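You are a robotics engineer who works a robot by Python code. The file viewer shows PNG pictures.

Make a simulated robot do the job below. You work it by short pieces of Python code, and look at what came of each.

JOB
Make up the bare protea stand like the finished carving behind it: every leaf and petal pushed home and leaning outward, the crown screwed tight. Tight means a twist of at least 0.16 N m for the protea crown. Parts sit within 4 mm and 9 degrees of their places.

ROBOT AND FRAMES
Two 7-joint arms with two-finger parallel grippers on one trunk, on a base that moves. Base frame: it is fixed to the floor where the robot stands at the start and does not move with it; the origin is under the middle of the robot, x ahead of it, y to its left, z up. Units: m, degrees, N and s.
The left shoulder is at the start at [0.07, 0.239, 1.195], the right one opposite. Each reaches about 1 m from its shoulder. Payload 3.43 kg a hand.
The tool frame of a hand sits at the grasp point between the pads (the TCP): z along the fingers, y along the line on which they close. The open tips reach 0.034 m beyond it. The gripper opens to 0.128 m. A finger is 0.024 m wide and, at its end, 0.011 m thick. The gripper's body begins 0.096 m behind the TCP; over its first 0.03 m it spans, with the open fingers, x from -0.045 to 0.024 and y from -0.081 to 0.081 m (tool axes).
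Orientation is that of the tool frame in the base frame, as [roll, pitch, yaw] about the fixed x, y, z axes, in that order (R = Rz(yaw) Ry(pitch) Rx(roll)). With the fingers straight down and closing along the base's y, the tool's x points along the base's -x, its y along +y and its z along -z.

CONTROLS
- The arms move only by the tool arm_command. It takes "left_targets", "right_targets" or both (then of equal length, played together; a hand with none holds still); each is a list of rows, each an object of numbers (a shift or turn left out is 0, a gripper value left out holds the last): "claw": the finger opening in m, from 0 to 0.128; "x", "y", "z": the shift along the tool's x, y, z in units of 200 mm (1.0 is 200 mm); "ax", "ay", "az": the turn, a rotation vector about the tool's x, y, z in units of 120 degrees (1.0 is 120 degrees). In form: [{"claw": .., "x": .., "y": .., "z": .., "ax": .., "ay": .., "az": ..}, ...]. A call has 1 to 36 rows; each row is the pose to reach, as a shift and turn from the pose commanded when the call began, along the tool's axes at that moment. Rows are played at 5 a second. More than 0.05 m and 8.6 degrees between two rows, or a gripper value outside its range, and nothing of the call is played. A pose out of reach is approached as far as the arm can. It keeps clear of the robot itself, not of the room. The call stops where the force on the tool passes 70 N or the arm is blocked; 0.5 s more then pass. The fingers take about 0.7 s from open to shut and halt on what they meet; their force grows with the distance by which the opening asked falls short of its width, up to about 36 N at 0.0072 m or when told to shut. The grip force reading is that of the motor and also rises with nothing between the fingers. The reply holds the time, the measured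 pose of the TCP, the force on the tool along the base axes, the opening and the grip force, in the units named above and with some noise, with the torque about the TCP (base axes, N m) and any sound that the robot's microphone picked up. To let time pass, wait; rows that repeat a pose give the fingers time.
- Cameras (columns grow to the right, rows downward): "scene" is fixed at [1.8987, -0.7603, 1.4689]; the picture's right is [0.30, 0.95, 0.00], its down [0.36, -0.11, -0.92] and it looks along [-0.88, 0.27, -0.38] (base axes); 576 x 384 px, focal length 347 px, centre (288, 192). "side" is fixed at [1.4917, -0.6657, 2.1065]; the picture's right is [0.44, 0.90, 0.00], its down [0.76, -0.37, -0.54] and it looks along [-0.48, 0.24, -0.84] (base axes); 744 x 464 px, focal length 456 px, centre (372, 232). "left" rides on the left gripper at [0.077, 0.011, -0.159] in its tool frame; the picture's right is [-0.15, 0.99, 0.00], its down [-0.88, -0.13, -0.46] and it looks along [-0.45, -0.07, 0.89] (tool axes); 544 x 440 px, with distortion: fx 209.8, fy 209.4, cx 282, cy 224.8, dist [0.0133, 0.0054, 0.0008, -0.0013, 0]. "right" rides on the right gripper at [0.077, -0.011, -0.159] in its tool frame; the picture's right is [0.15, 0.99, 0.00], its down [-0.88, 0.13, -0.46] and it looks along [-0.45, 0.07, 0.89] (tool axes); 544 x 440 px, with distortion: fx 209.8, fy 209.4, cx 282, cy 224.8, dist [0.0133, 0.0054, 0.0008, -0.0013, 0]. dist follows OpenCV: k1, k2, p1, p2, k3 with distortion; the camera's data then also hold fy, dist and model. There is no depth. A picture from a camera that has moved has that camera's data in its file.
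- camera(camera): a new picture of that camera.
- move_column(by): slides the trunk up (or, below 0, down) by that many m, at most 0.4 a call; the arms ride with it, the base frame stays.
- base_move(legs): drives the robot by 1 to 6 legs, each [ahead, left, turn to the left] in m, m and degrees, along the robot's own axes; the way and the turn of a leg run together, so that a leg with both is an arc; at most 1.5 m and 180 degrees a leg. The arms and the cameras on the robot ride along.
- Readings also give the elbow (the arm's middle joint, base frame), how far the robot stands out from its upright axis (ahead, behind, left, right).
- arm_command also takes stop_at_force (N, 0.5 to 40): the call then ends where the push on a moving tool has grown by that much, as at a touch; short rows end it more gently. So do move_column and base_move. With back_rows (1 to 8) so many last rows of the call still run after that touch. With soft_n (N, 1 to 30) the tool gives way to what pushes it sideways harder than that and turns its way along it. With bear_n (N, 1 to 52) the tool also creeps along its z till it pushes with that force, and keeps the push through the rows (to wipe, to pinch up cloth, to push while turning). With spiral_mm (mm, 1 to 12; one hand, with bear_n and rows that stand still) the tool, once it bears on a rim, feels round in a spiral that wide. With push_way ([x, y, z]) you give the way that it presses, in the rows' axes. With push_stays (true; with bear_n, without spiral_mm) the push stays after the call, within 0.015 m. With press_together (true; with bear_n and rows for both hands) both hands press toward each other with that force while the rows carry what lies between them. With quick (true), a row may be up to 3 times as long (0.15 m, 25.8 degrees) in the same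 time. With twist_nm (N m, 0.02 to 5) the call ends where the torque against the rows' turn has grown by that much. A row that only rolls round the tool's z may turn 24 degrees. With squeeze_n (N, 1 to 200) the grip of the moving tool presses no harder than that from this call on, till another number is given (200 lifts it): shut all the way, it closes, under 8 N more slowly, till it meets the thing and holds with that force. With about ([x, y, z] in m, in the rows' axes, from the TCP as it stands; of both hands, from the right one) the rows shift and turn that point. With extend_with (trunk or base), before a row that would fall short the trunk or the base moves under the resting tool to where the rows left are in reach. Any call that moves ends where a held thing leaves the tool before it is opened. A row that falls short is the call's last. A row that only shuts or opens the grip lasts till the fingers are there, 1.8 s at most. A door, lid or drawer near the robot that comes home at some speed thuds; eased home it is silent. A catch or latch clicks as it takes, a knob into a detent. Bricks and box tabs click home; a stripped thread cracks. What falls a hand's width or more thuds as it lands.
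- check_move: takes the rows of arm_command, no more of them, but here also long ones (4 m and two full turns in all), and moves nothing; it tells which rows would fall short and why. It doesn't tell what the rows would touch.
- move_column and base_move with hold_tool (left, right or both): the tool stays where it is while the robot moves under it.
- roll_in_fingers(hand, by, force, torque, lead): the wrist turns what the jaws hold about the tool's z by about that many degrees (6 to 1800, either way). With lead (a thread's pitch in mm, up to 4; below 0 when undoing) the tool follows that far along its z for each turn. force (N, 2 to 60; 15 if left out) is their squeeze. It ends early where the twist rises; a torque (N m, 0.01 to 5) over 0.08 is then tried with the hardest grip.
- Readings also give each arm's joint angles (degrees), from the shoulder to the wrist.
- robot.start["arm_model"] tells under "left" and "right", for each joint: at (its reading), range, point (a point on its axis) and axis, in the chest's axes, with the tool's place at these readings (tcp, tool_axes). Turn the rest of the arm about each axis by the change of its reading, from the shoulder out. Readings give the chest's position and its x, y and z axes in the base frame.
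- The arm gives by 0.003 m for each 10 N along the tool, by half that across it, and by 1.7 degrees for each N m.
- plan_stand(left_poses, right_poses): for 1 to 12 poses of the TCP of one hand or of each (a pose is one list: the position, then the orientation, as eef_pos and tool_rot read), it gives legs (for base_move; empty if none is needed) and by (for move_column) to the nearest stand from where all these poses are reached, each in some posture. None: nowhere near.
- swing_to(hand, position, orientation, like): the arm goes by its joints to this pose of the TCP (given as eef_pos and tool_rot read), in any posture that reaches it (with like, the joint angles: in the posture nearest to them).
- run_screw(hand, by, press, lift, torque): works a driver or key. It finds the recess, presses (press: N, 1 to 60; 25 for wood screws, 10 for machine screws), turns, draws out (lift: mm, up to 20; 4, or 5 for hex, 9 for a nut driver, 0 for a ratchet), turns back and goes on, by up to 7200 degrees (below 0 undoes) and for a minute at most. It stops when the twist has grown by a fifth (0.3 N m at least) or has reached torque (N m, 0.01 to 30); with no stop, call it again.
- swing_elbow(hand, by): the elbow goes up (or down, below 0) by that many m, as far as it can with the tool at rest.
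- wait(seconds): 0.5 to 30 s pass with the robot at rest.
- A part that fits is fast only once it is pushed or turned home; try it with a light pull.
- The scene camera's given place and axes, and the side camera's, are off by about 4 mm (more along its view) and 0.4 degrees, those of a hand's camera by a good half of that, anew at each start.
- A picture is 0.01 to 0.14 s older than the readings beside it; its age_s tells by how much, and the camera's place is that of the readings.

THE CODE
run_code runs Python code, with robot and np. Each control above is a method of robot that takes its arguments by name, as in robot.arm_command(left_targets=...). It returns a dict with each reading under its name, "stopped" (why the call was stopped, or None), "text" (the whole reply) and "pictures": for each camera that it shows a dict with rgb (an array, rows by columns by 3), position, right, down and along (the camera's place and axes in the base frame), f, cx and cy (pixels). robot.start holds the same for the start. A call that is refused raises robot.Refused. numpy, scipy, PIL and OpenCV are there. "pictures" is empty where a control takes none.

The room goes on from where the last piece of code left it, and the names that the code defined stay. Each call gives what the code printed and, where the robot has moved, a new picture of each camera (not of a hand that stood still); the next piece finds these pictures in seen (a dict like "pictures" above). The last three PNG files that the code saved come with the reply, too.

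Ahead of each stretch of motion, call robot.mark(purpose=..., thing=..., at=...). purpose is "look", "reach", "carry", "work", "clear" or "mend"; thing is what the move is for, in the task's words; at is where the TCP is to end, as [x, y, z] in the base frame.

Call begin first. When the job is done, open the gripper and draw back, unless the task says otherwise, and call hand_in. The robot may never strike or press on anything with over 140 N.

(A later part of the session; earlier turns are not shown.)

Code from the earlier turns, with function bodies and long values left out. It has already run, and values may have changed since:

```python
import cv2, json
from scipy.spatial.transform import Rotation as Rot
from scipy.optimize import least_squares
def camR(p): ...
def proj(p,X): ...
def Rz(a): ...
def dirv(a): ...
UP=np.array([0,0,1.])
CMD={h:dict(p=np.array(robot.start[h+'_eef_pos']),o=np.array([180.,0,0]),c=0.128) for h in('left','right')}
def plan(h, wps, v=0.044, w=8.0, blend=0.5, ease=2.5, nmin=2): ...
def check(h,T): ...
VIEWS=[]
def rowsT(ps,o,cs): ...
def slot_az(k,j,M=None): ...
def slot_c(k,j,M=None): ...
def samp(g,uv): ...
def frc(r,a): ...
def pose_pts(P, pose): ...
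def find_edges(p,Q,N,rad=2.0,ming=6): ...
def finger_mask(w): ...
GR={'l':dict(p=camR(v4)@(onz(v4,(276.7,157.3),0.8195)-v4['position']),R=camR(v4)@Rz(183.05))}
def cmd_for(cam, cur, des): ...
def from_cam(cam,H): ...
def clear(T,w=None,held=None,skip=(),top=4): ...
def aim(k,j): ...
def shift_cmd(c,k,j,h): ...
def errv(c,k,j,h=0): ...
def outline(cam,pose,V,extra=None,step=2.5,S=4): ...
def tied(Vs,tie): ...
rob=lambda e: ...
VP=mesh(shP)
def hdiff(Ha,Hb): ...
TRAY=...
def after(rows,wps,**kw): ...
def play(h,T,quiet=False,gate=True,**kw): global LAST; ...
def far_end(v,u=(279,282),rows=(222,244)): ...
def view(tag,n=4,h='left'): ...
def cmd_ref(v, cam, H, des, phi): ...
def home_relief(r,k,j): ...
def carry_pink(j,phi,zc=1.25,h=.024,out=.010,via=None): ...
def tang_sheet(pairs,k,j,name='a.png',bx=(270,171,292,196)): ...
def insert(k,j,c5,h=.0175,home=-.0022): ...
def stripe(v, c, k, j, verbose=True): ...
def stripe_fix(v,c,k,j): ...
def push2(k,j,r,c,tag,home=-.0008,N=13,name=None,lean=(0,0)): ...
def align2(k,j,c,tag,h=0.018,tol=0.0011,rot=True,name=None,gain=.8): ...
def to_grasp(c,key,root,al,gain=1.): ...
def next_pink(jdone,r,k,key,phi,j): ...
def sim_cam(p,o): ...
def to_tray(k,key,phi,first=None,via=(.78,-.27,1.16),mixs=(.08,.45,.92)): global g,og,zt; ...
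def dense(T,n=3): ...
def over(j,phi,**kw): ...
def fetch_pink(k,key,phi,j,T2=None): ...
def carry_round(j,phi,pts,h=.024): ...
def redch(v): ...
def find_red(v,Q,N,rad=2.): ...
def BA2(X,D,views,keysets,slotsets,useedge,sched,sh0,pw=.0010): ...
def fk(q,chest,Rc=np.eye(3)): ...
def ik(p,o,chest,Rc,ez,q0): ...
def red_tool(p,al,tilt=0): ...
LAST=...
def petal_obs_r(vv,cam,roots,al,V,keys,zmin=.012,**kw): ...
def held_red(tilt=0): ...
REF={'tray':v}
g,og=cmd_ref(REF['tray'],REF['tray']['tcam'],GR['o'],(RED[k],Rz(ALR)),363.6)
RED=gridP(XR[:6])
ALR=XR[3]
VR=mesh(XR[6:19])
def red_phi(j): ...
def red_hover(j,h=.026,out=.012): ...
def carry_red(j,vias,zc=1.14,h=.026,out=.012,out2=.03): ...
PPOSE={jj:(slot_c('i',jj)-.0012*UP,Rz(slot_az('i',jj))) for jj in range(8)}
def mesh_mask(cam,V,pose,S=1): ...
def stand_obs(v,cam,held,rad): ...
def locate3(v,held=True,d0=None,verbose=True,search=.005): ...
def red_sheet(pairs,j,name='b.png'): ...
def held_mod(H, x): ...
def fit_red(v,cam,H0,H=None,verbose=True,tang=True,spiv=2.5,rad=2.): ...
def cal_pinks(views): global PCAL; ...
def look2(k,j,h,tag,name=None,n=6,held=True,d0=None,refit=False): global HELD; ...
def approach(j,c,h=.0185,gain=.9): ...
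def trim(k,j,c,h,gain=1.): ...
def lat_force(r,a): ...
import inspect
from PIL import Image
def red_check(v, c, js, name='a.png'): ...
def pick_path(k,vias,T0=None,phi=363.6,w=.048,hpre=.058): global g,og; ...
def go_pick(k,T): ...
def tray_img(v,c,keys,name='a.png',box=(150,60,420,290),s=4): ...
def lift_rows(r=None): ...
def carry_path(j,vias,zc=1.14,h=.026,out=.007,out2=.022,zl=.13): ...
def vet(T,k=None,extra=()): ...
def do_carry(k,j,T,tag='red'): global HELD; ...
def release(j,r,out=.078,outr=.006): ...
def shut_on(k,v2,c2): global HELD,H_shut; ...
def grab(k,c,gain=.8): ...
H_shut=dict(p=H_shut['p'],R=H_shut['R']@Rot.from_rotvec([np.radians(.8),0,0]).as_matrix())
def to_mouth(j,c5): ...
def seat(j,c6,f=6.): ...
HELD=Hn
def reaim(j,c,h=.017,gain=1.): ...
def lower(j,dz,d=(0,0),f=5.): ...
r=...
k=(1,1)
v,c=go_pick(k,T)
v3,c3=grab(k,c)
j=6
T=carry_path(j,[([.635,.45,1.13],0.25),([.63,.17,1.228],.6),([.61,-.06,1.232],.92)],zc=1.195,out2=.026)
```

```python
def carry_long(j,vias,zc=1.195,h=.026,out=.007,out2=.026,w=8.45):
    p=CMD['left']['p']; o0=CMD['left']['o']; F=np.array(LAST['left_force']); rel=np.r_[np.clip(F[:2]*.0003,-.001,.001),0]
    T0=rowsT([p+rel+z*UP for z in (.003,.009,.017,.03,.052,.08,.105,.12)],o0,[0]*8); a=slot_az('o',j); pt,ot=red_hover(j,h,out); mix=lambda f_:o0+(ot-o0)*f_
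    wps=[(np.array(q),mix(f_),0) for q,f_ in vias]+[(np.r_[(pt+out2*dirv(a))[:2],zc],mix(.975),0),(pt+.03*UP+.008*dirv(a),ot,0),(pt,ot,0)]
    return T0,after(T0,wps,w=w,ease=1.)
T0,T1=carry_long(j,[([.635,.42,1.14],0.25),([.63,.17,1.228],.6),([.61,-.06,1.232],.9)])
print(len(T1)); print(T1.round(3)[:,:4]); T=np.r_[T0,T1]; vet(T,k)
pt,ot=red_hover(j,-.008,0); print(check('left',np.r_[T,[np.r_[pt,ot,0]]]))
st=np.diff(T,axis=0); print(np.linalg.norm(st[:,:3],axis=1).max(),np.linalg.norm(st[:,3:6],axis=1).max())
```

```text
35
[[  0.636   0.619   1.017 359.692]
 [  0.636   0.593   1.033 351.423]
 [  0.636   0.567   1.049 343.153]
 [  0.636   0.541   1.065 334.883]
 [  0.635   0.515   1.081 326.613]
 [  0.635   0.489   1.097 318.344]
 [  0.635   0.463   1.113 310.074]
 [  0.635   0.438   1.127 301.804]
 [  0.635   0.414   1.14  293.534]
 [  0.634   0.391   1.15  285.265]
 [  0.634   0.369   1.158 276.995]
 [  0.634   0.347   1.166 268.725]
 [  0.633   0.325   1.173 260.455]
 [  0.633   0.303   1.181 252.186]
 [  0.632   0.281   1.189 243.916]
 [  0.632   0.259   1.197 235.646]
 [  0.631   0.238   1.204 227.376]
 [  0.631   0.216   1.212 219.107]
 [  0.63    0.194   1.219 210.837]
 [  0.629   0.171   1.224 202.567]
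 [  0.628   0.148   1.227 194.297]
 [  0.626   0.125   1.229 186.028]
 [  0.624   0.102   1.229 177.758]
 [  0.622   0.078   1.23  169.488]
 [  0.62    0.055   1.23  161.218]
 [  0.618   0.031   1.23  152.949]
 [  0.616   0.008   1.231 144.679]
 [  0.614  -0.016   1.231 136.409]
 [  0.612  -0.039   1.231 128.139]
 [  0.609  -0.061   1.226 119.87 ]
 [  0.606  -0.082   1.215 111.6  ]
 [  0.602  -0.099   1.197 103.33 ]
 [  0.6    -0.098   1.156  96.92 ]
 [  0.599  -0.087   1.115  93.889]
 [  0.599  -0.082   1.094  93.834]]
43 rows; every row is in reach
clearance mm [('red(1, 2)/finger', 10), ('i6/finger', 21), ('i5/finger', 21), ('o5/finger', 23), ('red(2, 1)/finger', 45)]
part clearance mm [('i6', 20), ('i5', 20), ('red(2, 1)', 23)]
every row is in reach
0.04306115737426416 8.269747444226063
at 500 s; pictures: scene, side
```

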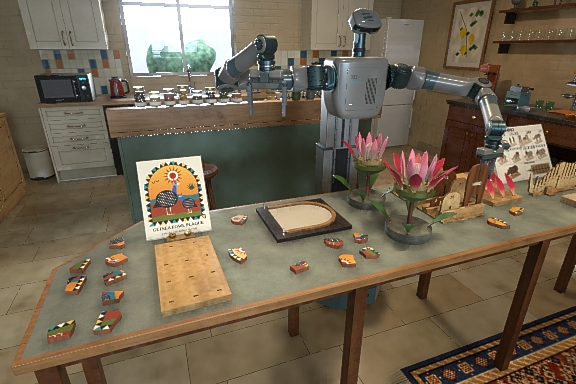

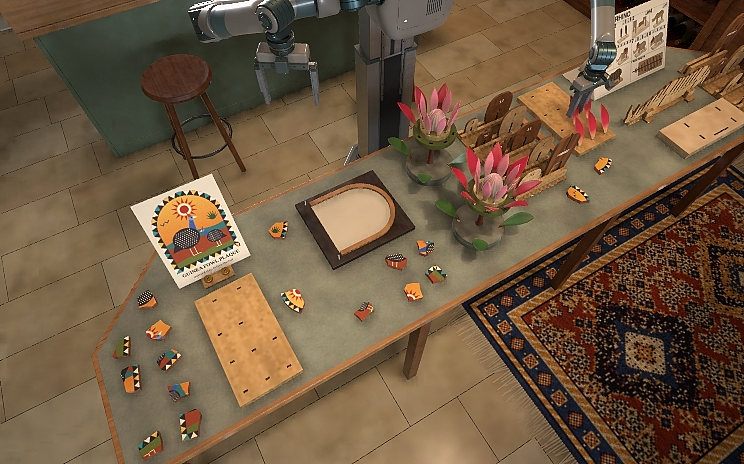

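```python
def soften(T1):
    if len(T1)>=36: return T1
    return np.r_[T1[:-1],[T1[-2]*.3+T1[-1]*.7],T1[-1:]]
T1=soften(T1)
def do_carry2(k,j,T0,T1):
    robot.mark(purpose='carry',thing='red petal',at=[float(x) for x in T1[-1,:3]])
    r=play('left',T0,quiet=True)
    assert not r['stopped'] and r['left_grip_width']>.038 and abs(r['left_force'][2])<3, r['text']
    return do_carry(k,j,T1)
v5,c5=do_carry2(k,j,T0,T1)
```

```text
t 510.1 stop: None | p [0.5977, -0.0792, 1.0933] o [93.8 -0.3 -0. ] F [-0.1, 0.4, 0.5] T [0.01, -0.01, 0.02] w 0.0394 g 36.1 
   q [89.1, -10.2, -89.1, 92.8, -91.0, 91.3, -164.0] elbow [0.6323, 0.2577, 1.3251]
    ["left joints allow a turn about the tool's z of: [0.0, -340.0]"]
stand: slot pts 26 med 0.09 pink pts 130 med 0.24 b [-0.22  0.35] d [-0.45  0.02 -0.27 -0.43 -0.27  0.03]
  red 50 med 0.25 tang 4 [-0.  -0.  -0.1  0.4] x [ 0.13 -0.05 -0.05  0.47  0.28 -0.18] tip moved [-0.18  0.57  0.09]
  dH (rad,tan,up) mm [-0.11  0.46  0.09] deg [ 0.47  0.28 -0.18]
  to go (rad,tan,up) mm [-5.41 -2.34  0.03] turn [-0.68 -0.21 -0.09]
at 510 s; pictures: scene, left, side, x.png, b.png
```

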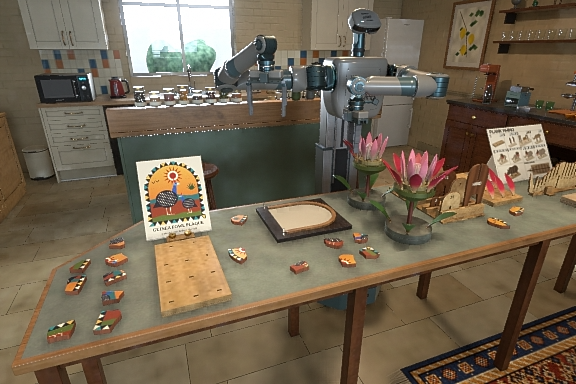

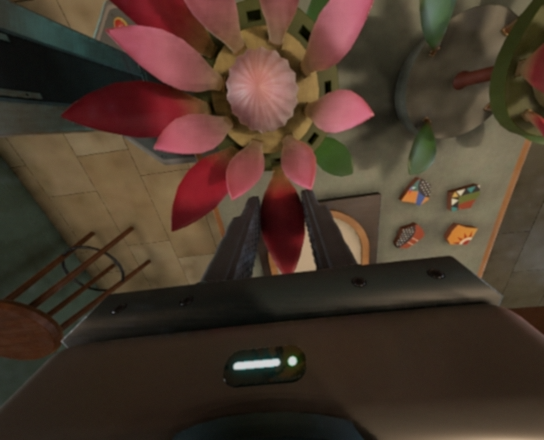

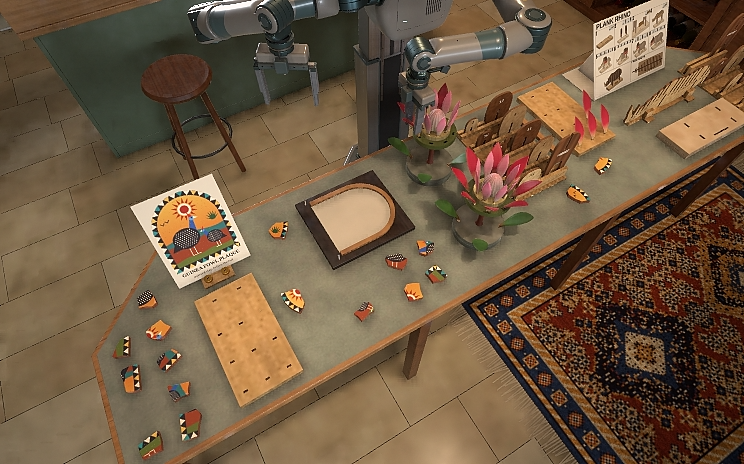

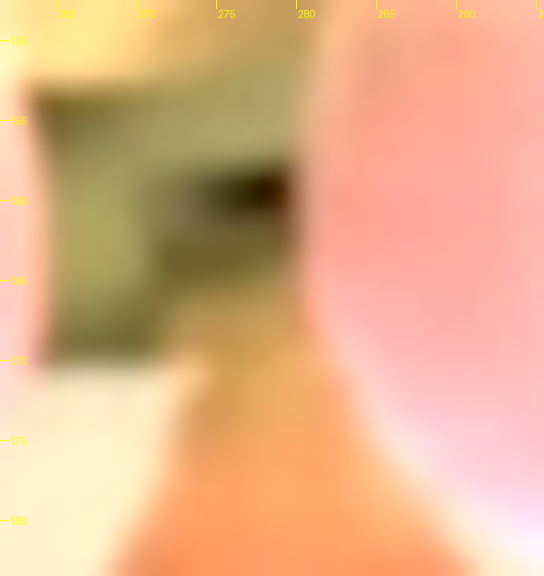

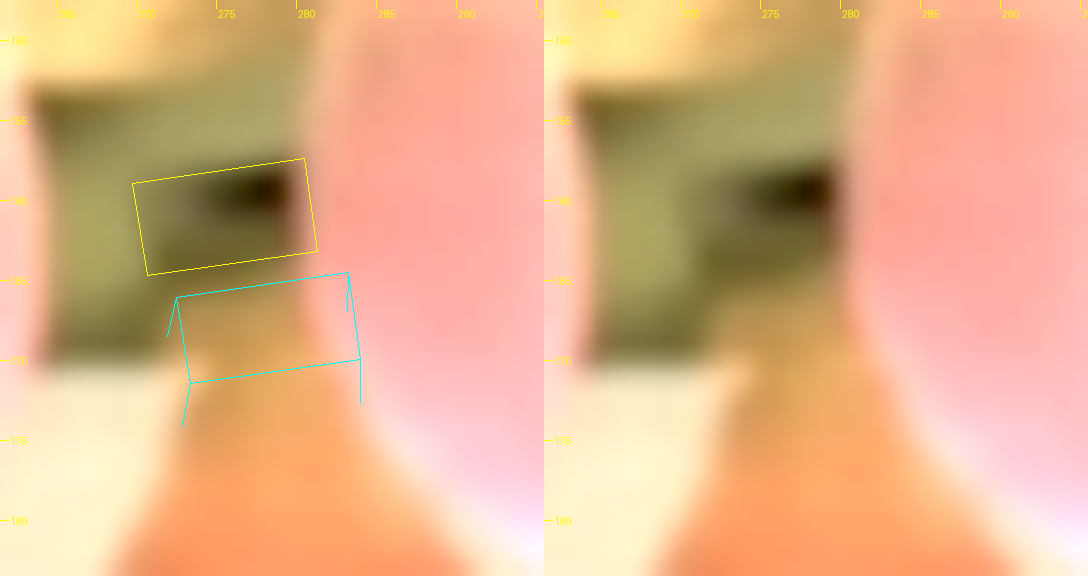

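```python
def approach(j,c,h=.018,gain=.92):
    a=slot_az('o',j); e=errv(c,'o',j,h); pt,ot=cmd_for(c,from_cam(c,HELD),(aim('o',j)+h*UP,Rz(a)))
    if np.abs(ot-CMD['left']['o']).max()<.8: pt,ot=shift_cmd(c,'o',j,h),CMD['left']['o']
    p0=CMD['left']['p']; o0=CMD['left']['o']; pt=pt-(1-gain)*Rz(a)@np.r_[e[:2],0]
    T=np.array([np.r_[p0[:2]+(pt-p0)[:2]*f1,p0[2]+(pt[2]-p0[2])*f2,o0+(ot-o0)*f1,0] for f1,f2 in ((.7,.1),(1,.3),(1,.65),(1,1))])
    return play('left',T,quiet=True,gate=False)
def to_mouth(j,c5):
    r=approach(j,c5); frc(r,slot_az('o',j))
    v6,c6=look2('o',j,.018,'red')
    Hn=fit_red(v6,c6,H_shut); hdiff(Hn,HELD); red_sheet([(v6,c6)],j); return v6,c6
def hmix(Ha,Hb,f_=.5): return dict(p=Ha['p']*(1-f_)+Hb['p']*f_,R=Ha['R']@Rot.from_rotvec(f_*Rot.from_matrix(Ha['R'].T@Hb['R']).as_rotvec()).as_matrix())
H5=HELD; HELD=hmix(H_shut,H5)
v6,c6=to_mouth(j,c5); print(LAST['left_joint angles'])
```

```text
F(rad,tan,up) [-0.1 -0.6 -0.8] T [-0.02  0.01  0.04]
stand: slot pts 27 med 0.05 pink pts 133 med 0.24 b [-0.22  0.28] d [-1.05 -1.72  0.71 -0.37 -0.27 -0.03]
  red 47 med 0.14 tang 0 [] x [-0.02 -0.06 -0.11  0.13 -1.7   0.03] tip moved [ 1.89  0.08 -0.92]
  to go (rad,tan,up) mm [-1.35  0.02 -1.9 ] turn [-0.45 -0.07 -0.16]
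  red 45 med 0.25 tang 6 [-0.2 -0.1  0.   0.1  0.1  0.1] x [ 0.06 -0.   -0.06  0.56  0.2  -0.16] tip moved [-0.16  0.71  0.04]
  dH (rad,tan,up) mm [-0.06  0.35 -0.01] deg [ 0.33  0.06 -0.07]
[88.6, -9.7, -89.6, 93.8, -91.4, 90.9, -163.4]
at 511 s; pictures: scene, left, side, x.png, b.png
```

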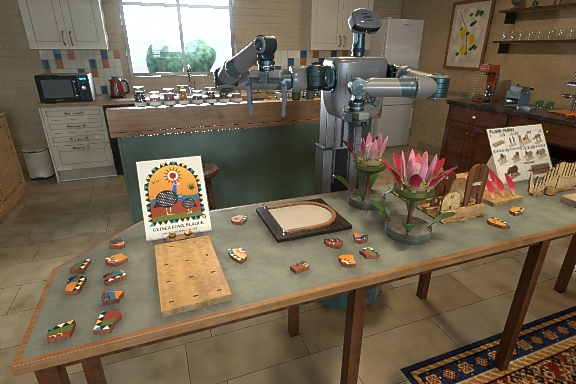

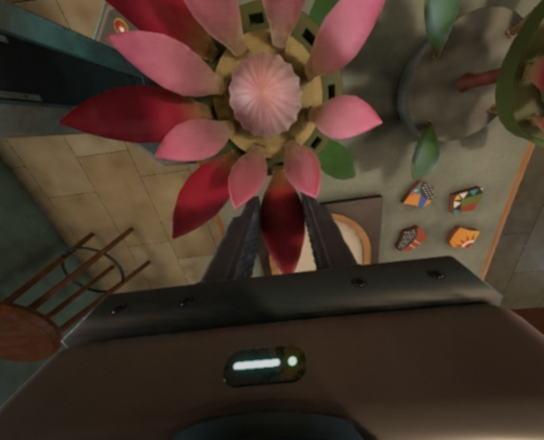

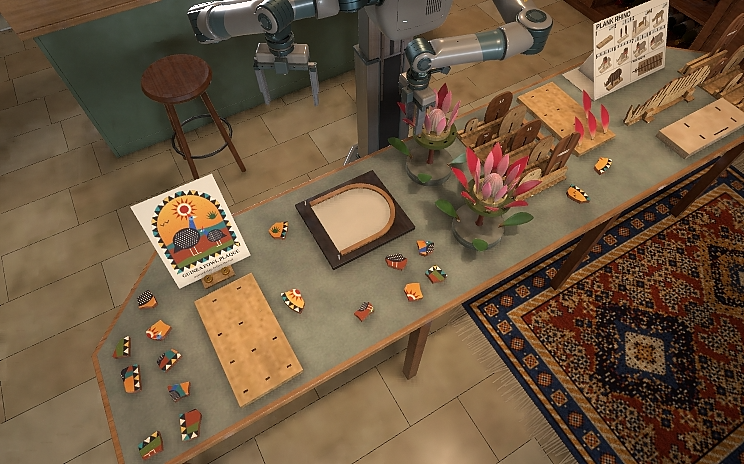

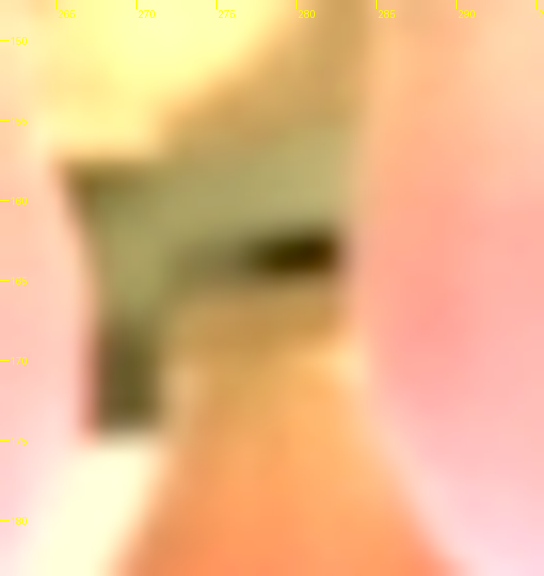

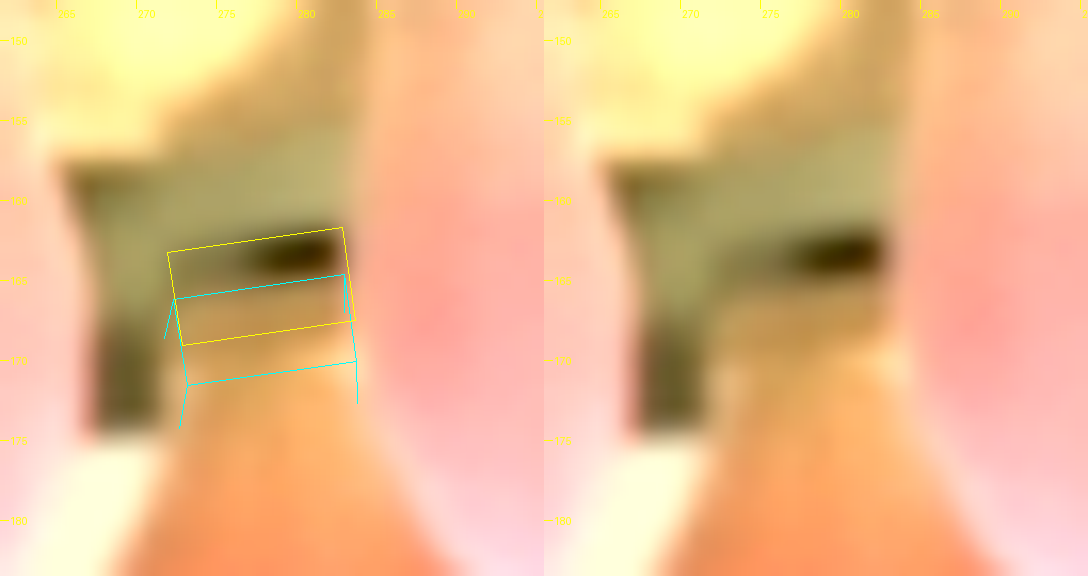

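```python
robot.mark(purpose='work',thing='red petal',at=[float(x) for x in shift_cmd(c6,'o',j,-.0025)])
r=trim('o',j,c6,.0165); frc(r,slot_az('o',j))
v6,c6=look2('o',j,.0165,'red'); Hn=fit_red(v6,c6,H_shut); hdiff(Hn,HELD); red_sheet([(v6,c6)],j)
```

```text
F(rad,tan,up) [0.1 0.3 0.8] T [-0.04 -0.01 -0.04]
stand: slot pts 28 med 0.07 pink pts 137 med 0.31 b [-0.21  0.26] d [-1.22 -0.3   0.67 -0.42 -0.31 -0.04]
  red 42 med 0.17 tang 0 [] x [-0.02 -0.05 -0.1   0.18 -1.45 -0.01] tip moved [ 1.61  0.15 -0.8 ]
  to go (rad,tan,up) mm [ 0.19 -0.38  0.68] turn [-0.39 -0.01 -0.15]
  red 44 med 0.24 tang 6 [-0.  -0.1 -0.1  0.1  0.1  0.1] x [ 0.02 -0.04 -0.06  0.47 -0.54 -0.15] tip moved [ 0.62  0.56 -0.32]
  dH (rad,tan,up) mm [ 0.56  0.23 -0.37] deg [ 0.24 -0.68 -0.06]
at 512 s; pictures: scene, left, side, x.png, b.png
```

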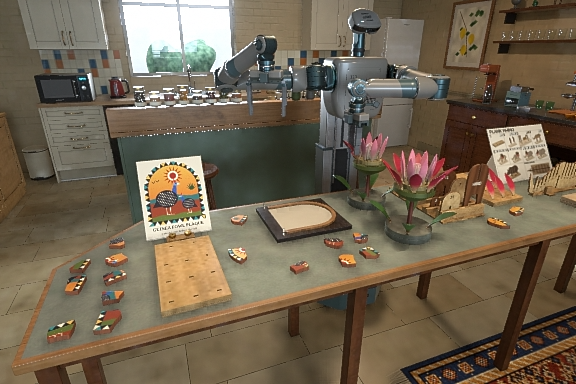

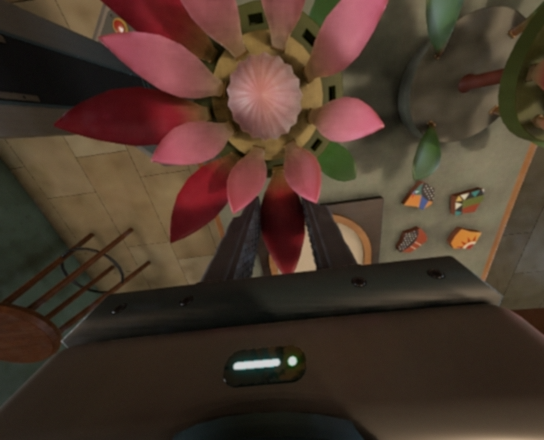

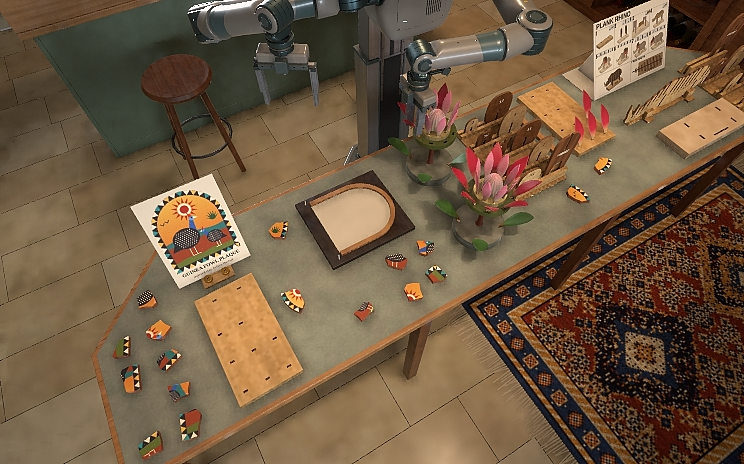

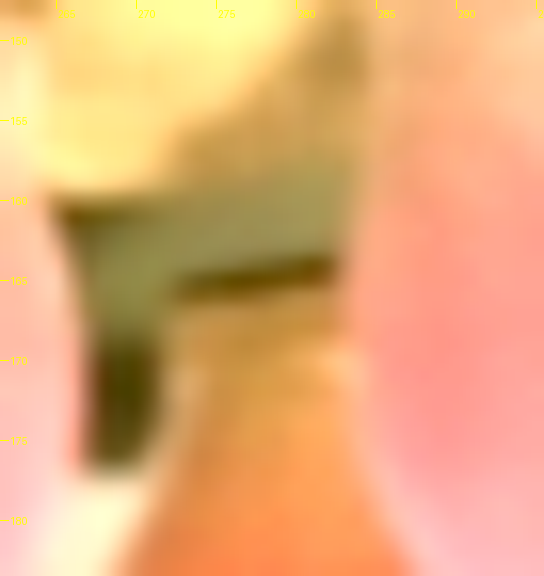

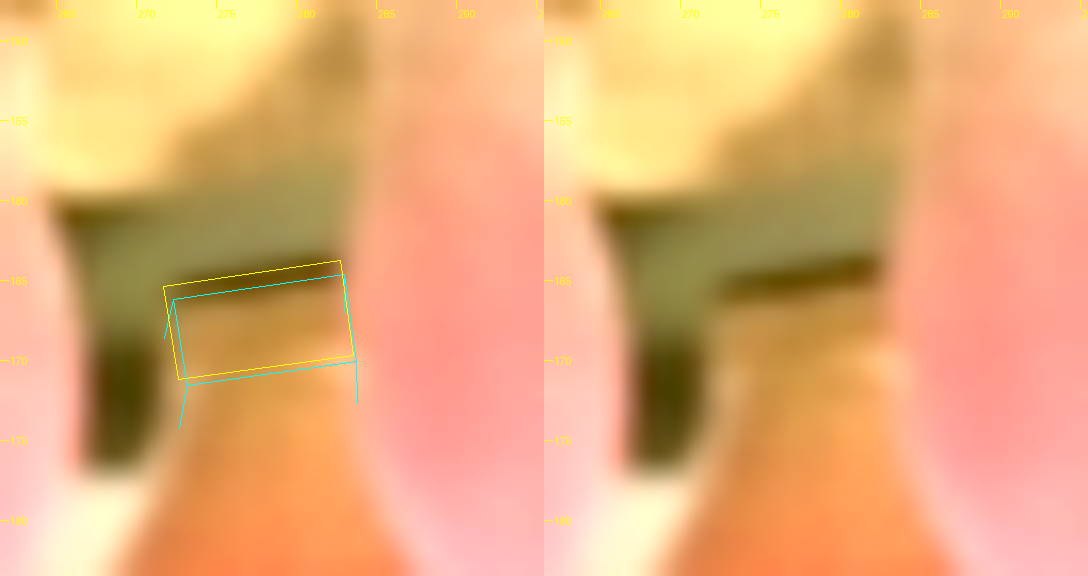

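```python
def sink(j,c,d=None,f=7.):
    e=errv(c,'o',j); d=e[:2]*.8 if d is None else d
    r,v7,c7=lower(j,-e[2]-.005,d=d,f=f)
    if not r['stopped'] and -errv(c7,'o',j)[2]<.009 and abs(r['left_force'][2])<4:
        r,v8,c8=push2('o',j,r,c7,'red',home=-.0026,N=13,lean=(-.002,0)); red_sheet([(v8,c8)],j); print(r['left_eef_pos']); return r,v8,c8
    print('NOT PUSHED'); red_sheet([(v7,c7)],j); return r,v7,c7
r,v8,c8=sink(j,c6,d=(0,-.0003))
```

```text
lower:  F(rad,tan,up) [0.7 1.3 0.1] T [-0.   -0.01  0.01]
stand: slot pts 29 med 0.05 pink pts 137 med 0.32 b [-0.23  0.25] d [-1.12  0.3   1.05 -0.43 -0.21  0.02]
  red 40 med 0.19 tang 0 [] x [-0.04 -0.11 -0.1   0.07 -0.82  0.04] tip moved [ 0.87 -0.06 -0.5 ]
  to go (rad,tan,up) mm [-0.15  0.16 -5.07] turn [-0.33 -0.17 -0.12]
push:  w 0.0394 F(rad,tan,up) [ 3.3  0.5 15.2] T [ 0.04 -0.07 -0.04]
stand: slot pts 31 med 0.09 pink pts 134 med 0.34 b [-0.21  0.19] d [-0.21  0.08  0.41 -0.52 -0.26  0.02]
  red 32 med 0.2 tang 0 [] x [-0.2  -0.24 -0.11 -0.14  0.42  0.13] tip moved [-0.66 -0.46  0.1 ]
  to go (rad,tan,up) mm [-0.57  0.32  2.19] turn [-0.61  0.2  -0.05]
[0.5961, -0.0727, 1.0649]
at 515 s; pictures: scene, left, side, x.png, b.png
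```

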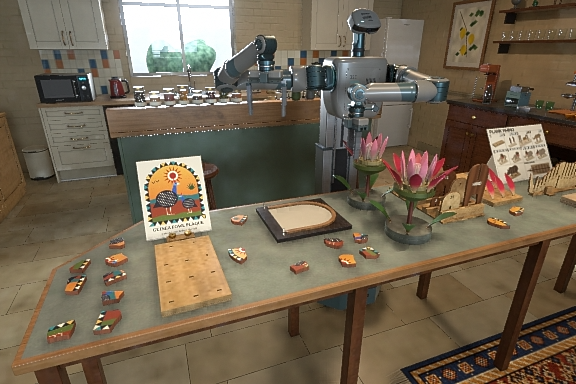

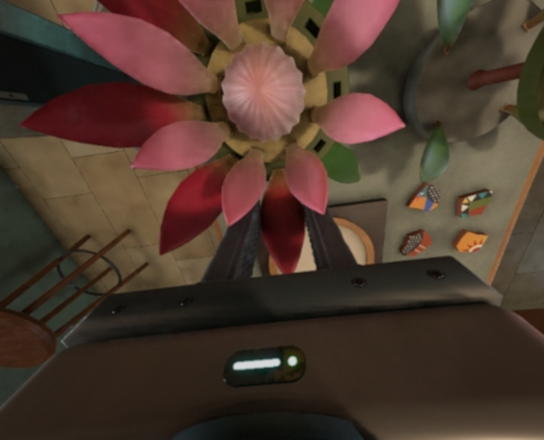

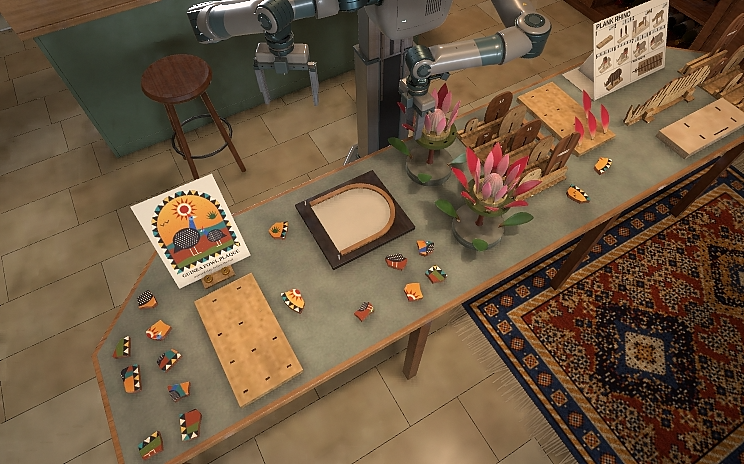

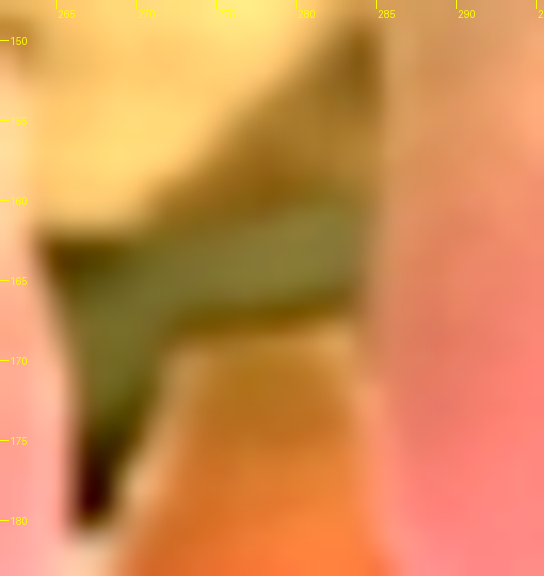

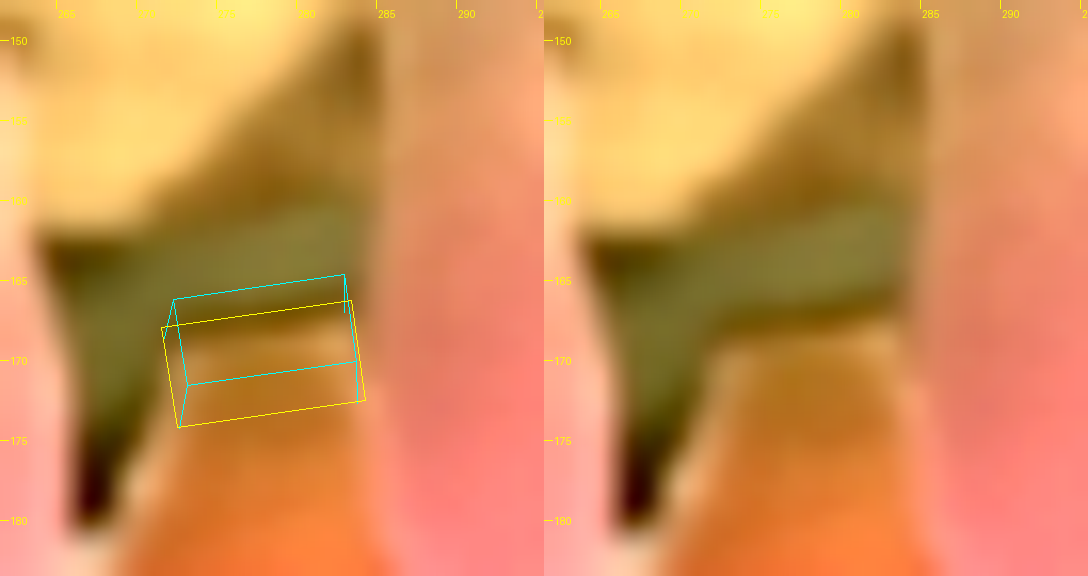

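```python
vf,cf=release(j,r,out=.108,outr=.004)
def pick_path(k,vias,phi=363.6,w=.048,hpre=.058,**kw):
    global g,og
    g,og=cmd_ref(REF['tray'],REF['tray']['tcam'],GR['o'],(RED[k],Rz(ALR)),phi)
    o0=CMD['left']['o']; mix=lambda f_:o0+(og-o0)*f_
    return plan('left',[(np.array(p),mix(f_),w) for p,f_ in vias]+[(g+.11*UP,og,w),(g+hpre*UP,og,w)],**kw)
k=(1,2)
T=pick_path(k,[([.60,-.02,1.192],.08),([.61,.16,1.19],.3),([.625,.52,1.08],.78)],w=.048) if False else None
def pick_long(k,vias):
    global g,og
    g,og=cmd_ref(REF['tray'],REF['tray']['tcam'],GR['o'],(RED[k],Rz(ALR)),363.6)
    o0=CMD['left']['o']; mix=lambda f_:o0+(og-o0)*f_
    return soften(plan('left',[(np.array(p),mix(f_),.048) for p,f_ in vias]+[(g+.12*UP,mix(.985),.048),(g+.058*UP,og,.048)],w=8.45,ease=1.))
T=pick_long(k,[([.60,-.02,1.192],.08),([.61,.16,1.19],.3),([.625,.52,1.08],.76)])
print(len(T),g.round(4),og.round(2)); print(T[-6:,:4].round(3)); print(check('left',T)); clear(dense(T),top=6,skip=(f'red{k}',))
```

```text
clearance mm [('o6/finger', 3), ('o5/finger', 9), ('i6/finger', 13)]
F(rad,tan,up) [-0.5 -0.1  0. ] T [-0.01 -0.02  0.01]
stand: slot pts 16 med 0.1 pink pts 110 med 0.19 b [-0.21  0.23] d [-1.56 -1.27  0.3  -0.29 -0.15 -0.05]

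 red 3 pts 38 height off home mm -1.3 tilt (side,out) deg [-0.1  0.2]
 red 4 pts 64 height off home mm 2.7 tilt (side,out) deg [ 0.  -1.3]
 red 5 pts 50 height off home mm 0.4 tilt (side,out) deg [ 0.1 -1.2]
 red 6 pts 57 height off home mm -2.2 tilt (side,out) deg [0.5 1. ]
35 [0.6308 0.6978 0.8887] [363.86  -0.33   0.03]
[[  0.629   0.641   1.031 340.434]
 [  0.63    0.666   1.022 348.793]
 [  0.631   0.689   1.009 357.152]
 [  0.631   0.698   0.968 362.44 ]
 [  0.631   0.698   0.953 363.435]
 [  0.631   0.698   0.947 363.862]]
every row is in reach
clearance mm [('i6/finger', 20), ('i5/finger', 21), ('i1/finger', 34), ('i7/finger', 37), ('i0/finger', 37), ('i2/finger', 39)]
at 517 s; pictures: scene, left, side, a.png
```

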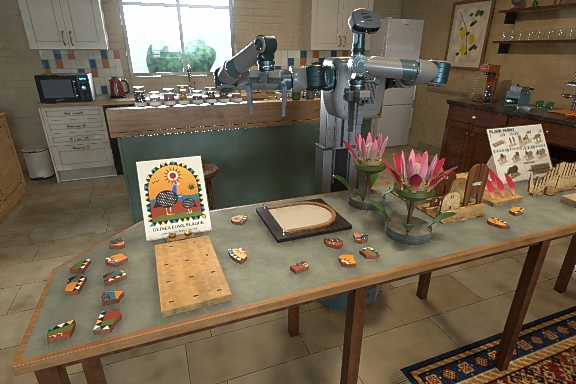

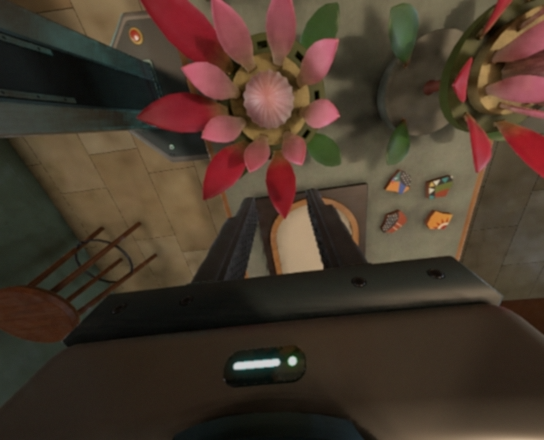

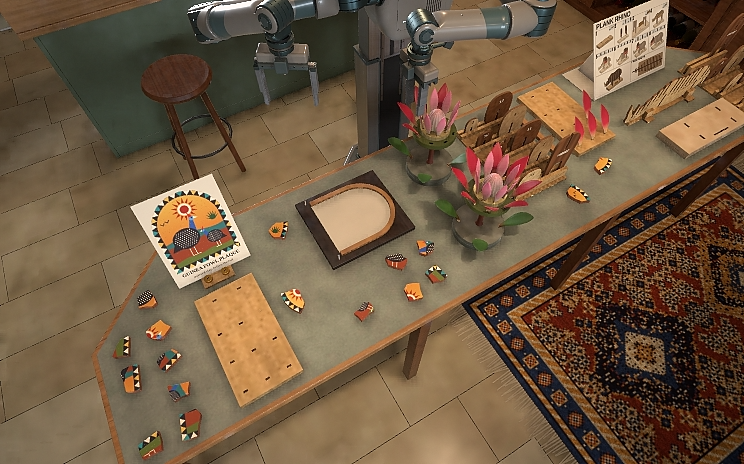

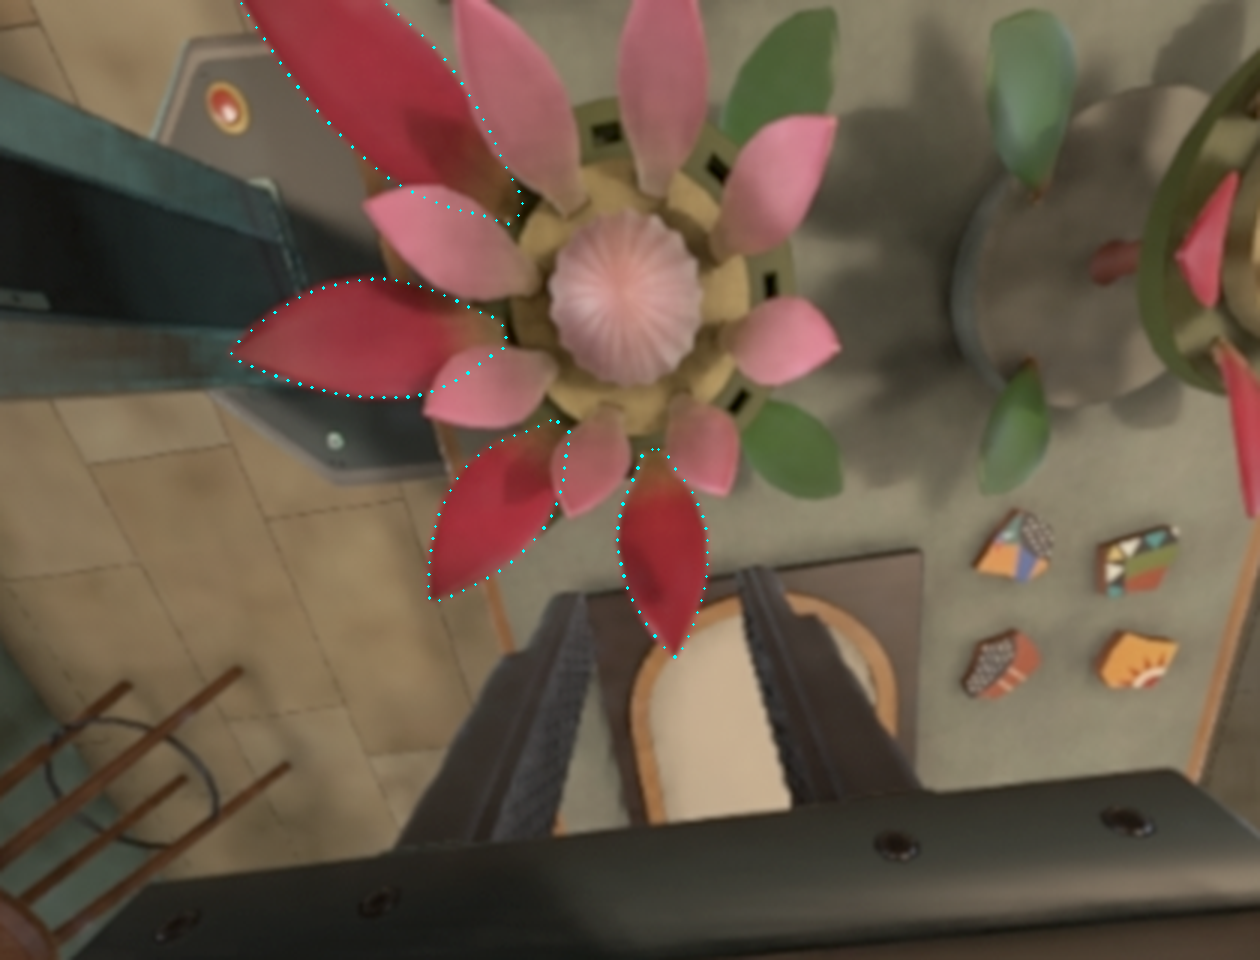

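```python
RPLACED={3:159}
for i,x in enumerate(VIEWS):
    if i>158 and x.get('tag')=='free': print(i,x['cmd']['p'].round(3))
frees=[i for i,x in enumerate(VIEWS) if i>158 and x.get('tag')=='free']
RPLACED=dict(zip([3,4,5,6],frees))
def red_multi(jj,fix_tilt=False,fit_b=True,verbose=True):
    a_=slot_az('o',jj); P0=(slot_c('o',jj)-.0027*UP,Rz(a_))
    mk=lambda x:(P0[0]+P0[1]@np.r_[x[3],x[4],x[0]],P0[1]@Rot.from_rotvec(np.radians([x[1],x[2],x[5]])).as_matrix())
    vs=[x for x in VIEWS[RPLACED[jj]:] if 'fit' in x]; x=np.zeros(7)
    for it in range(2):
        ob=[]
        for v in vs:
            c=v['fit']
            if ((pose_pts(VR.reshape(-1,3),P0)-c['position'])@camR(c)[2]).min()<.03: continue
            if 'occ' not in v:
                occ=finger_mask(v['w']).copy()
                for kk in range(8): occ=occ|mesh_mask(c,VP,PPOSE[kk])
                v['occ']=cv2.dilate(occ,np.ones((5,5),np.uint8)).astype(float)
            tie=outline(c,mk(x),VR,step=3.)
            if tie is None: continue
            L=tied([VR],tie); Q=proj(c,pose_pts(L,mk(x))); N=tie[2]; ok=(samp(v['occ'],Q)<.3)&(L[:,2]>.012)&(Q[:,0]>4)&(Q[:,0]<539)&(Q[:,1]>4)&(Q[:,1]<300)
            e=find_edges(v,Q,N,2.5 if it==0 else 1.75,ming=5); ok&=~np.isnan(e)
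            if ok.sum()>10: ob.append((c,L[ok],(Q+e[:,None]*N)[ok],N[ok]))
        pr=np.array([.005,1.5,.01 if fix_tilt else 2.,.0003,.0003,1.,.3 if fit_b else .001])
        f_=lambda x:np.concatenate([rob((((proj(c,pose_pts(L,mk(x)))-E)*N).sum(1)+x[6])/.4)*.5/np.sqrt(len(ob))*1.5 for c,L,E,N in ob]+[x/pr])
        o_=least_squares(f_,x,x_scale=[1e-3,1,1,1e-3,1e-3,1,.3]); x=o_.x
    sd_=np.sqrt(np.diag(np.linalg.inv(o_.jac.T@o_.jac)))
    if verbose: print('red',jj,'views',len(ob),'z %.1f±%.1f side %.1f out %.1f±%.1f  dr %.2f dt %.2f yaw %.1f b %.2f cost %.1f'%(x[0]*1e3,sd_[0]*1e3,x[1],x[2],sd_[2],x[3]*1e3,x[4]*1e3,x[5],x[6],2*o_.cost))
    return x
for jj in (3,4,5,6): red_multi(jj); red_multi(jj,True)
pr_=robot.camera(camera='right')['pictures']['right']; Image.fromarray(pr_['rgb']).resize((1088,880),Image.LANCZOS).save('a.png')
```

```text
159 [0.519 0.076 1.143]
170 [0.499 0.007 1.14 ]
181 [ 0.531 -0.059  1.168]
190 [ 0.597 -0.081  1.171]
red 3 views 18 z 0.5±0.5 side 0.1 out -0.5±0.7  dr 0.02 dt 0.08 yaw -0.2 b -0.11 cost 15.2
red 3 views 18 z 0.4±0.5 side 0.1 out -0.0±0.0  dr -0.02 dt 0.07 yaw -0.2 b -0.10 cost 15.6
red 4 views 15 z 0.6±0.5 side 0.5 out -0.7±0.7  dr 0.00 dt -0.05 yaw 0.2 b 0.18 cost 27.4
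red 4 views 15 z 0.4±0.5 side 0.6 out -0.0±0.0  dr -0.07 dt -0.09 yaw 0.2 b 0.20 cost 27.8
red 5 views 7 z 0.5±0.7 side 0.4 out -0.8±0.7  dr -0.07 dt -0.18 yaw 0.4 b -0.08 cost 12.2
red 5 views 7 z 0.1±0.6 side 0.4 out -0.0±0.0  dr -0.14 dt -0.22 yaw 0.3 b -0.04 cost 12.5
red 6 views 1 z -0.4±3.0 side 0.2 out 0.6±1.2  dr 0.09 dt 0.14 yaw -0.4 b -0.15 cost 19.1
red 6 views 1 z 0.8±1.5 side 0.1 out 0.0±0.0  dr 0.12 dt 0.14 yaw -0.3 b -0.22 cost 18.0
at 517 s; pictures: a.png
```

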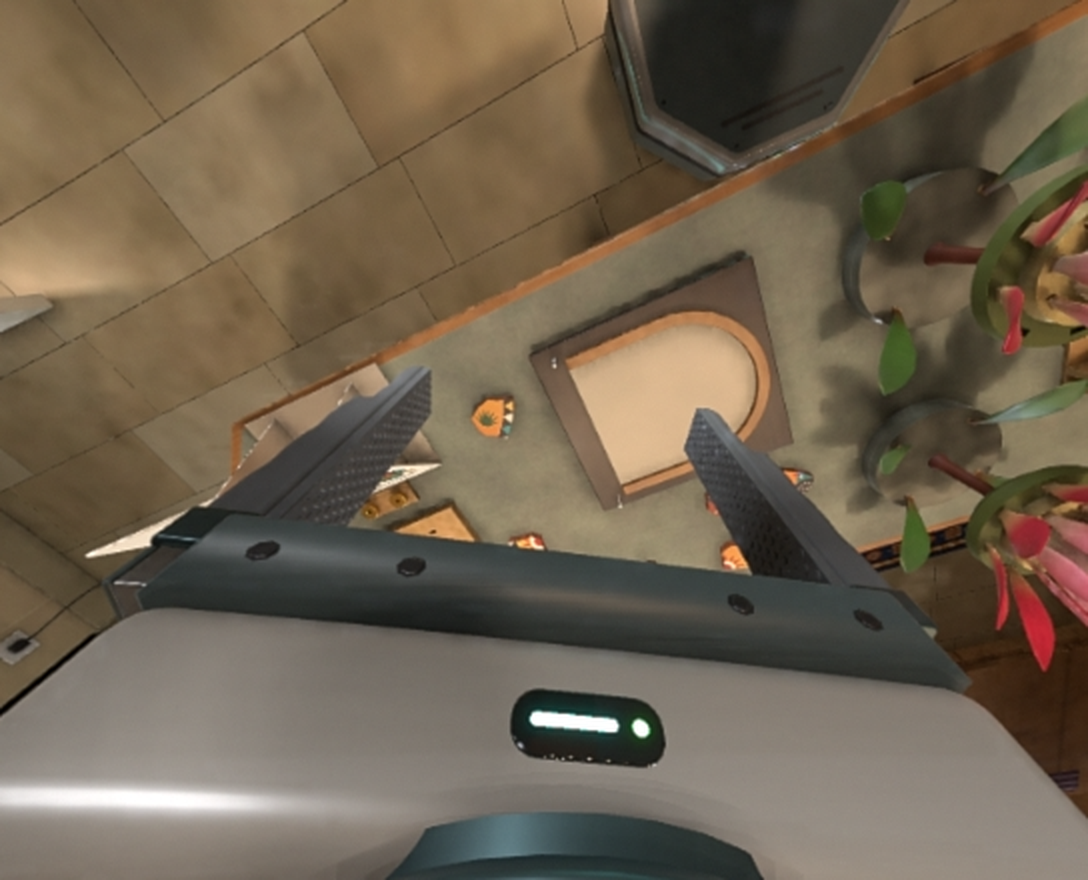

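```python
v,c=go_pick(k,T); c_td=[v['td']]
v3,c3=grab(k,c); tray_img(v3,c3,TRAY['o']['left'])
j=7
if LAST['left_grip_width']<.042:
    T0,T1=carry_long(j,[([.65,.44,1.13],0.3),([.70,.17,1.20],.62),([.705,.0,1.205],.86)],zc=1.185); T1=soften(T1)
    print(T1[-12:].round(3)[:,:4]); vet(np.r_[T0,T1],k)
```

```text
t 525.6 stop: None | p [0.6325, 0.7007, 0.9472] o [363.9  -0.1  -0.1] F [0.2, 0.8, 1.1] T [-0.02, 0.0, 0.01] w 0.0486 g 0.0 
   q [76.6, 78.9, -97.4, 98.2, -95.8, 69.9, 23.7] elbow [0.3211, 0.7776, 1.3035]
    ["left joints allow a turn about the tool's z of: [190.0, -140.0]"]
tray [(275, 0.48), (6, 1.06), (52, 0.3)] d [ 1.68 -0.24 -0.55 -0.25  0.31 -0.11]
tcp to go (tool) mm [-1.44  0.68 56.76] turn [-0.15  0.15 -0.11]
down None [-0.6, 0.6, 0.7]
tray [(363, 0.42), (6, 1.57), (24, 0.43)] d [ 0.87 -0.82 -0.97 -0.08  0.27 -0.06]
tcp to go (tool) mm [ 1.17 -0.82 -0.27] turn [ 0.17 -0.29 -0.05]
tcp to go (tool) mm [ 1.17 -0.82 -0.27] turn [ 0.17 -0.29 -0.05]
t 528.1 stop: None | p [0.6328, 0.7011, 0.8907] o [364.   -0.1  -0.3] F [-1.1, -1.0, -0.1] T [0.0, 0.05, -0.01] w 0.0394 g 35.9 
   q [71.3, 75.7, -100.0, 94.3, -97.8, 62.2, 24.2] elbow [0.3394, 0.7712, 1.289]
    ["left joints allow a turn about the tool's z of: [190.0, -140.0]"]
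tray [(336, 0.44), (6, 1.35), (25, 0.52)] d [ 1.46 -2.15 -0.5  -0.04  0.19 -0.06]
  dH (rad,tan,up) mm [ 0.01  0.58 -0.01] deg [ 0.22  0.14 -0.23]
[[  0.701   0.119   1.201 208.114]
 [  0.702   0.092   1.202 199.7  ]
 [  0.703   0.066   1.203 191.286]
 [  0.704   0.039   1.204 182.872]
 [  0.703   0.014   1.203 174.459]
 [  0.7    -0.01    1.2   166.045]
 [  0.694  -0.033   1.195 157.631]
 [  0.687  -0.055   1.188 149.217]
 [  0.677  -0.062   1.156 141.914]
 [  0.668  -0.054   1.114 138.957]
 [  0.665  -0.051   1.099 138.916]
 [  0.663  -0.05    1.093 138.899]]
38 rows; every row is in reach
clearance mm [('o6/finger', 21), ('i7/finger', 22), ('i6/finger', 22), ('red(2, 2)/finger', 46), ('red(2, 1)/finger', 49)]
part clearance mm [('i7', 12), ('i0', 20), ('i6', 20)]
at 528 s; pictures: scene, left, side, a.png
```

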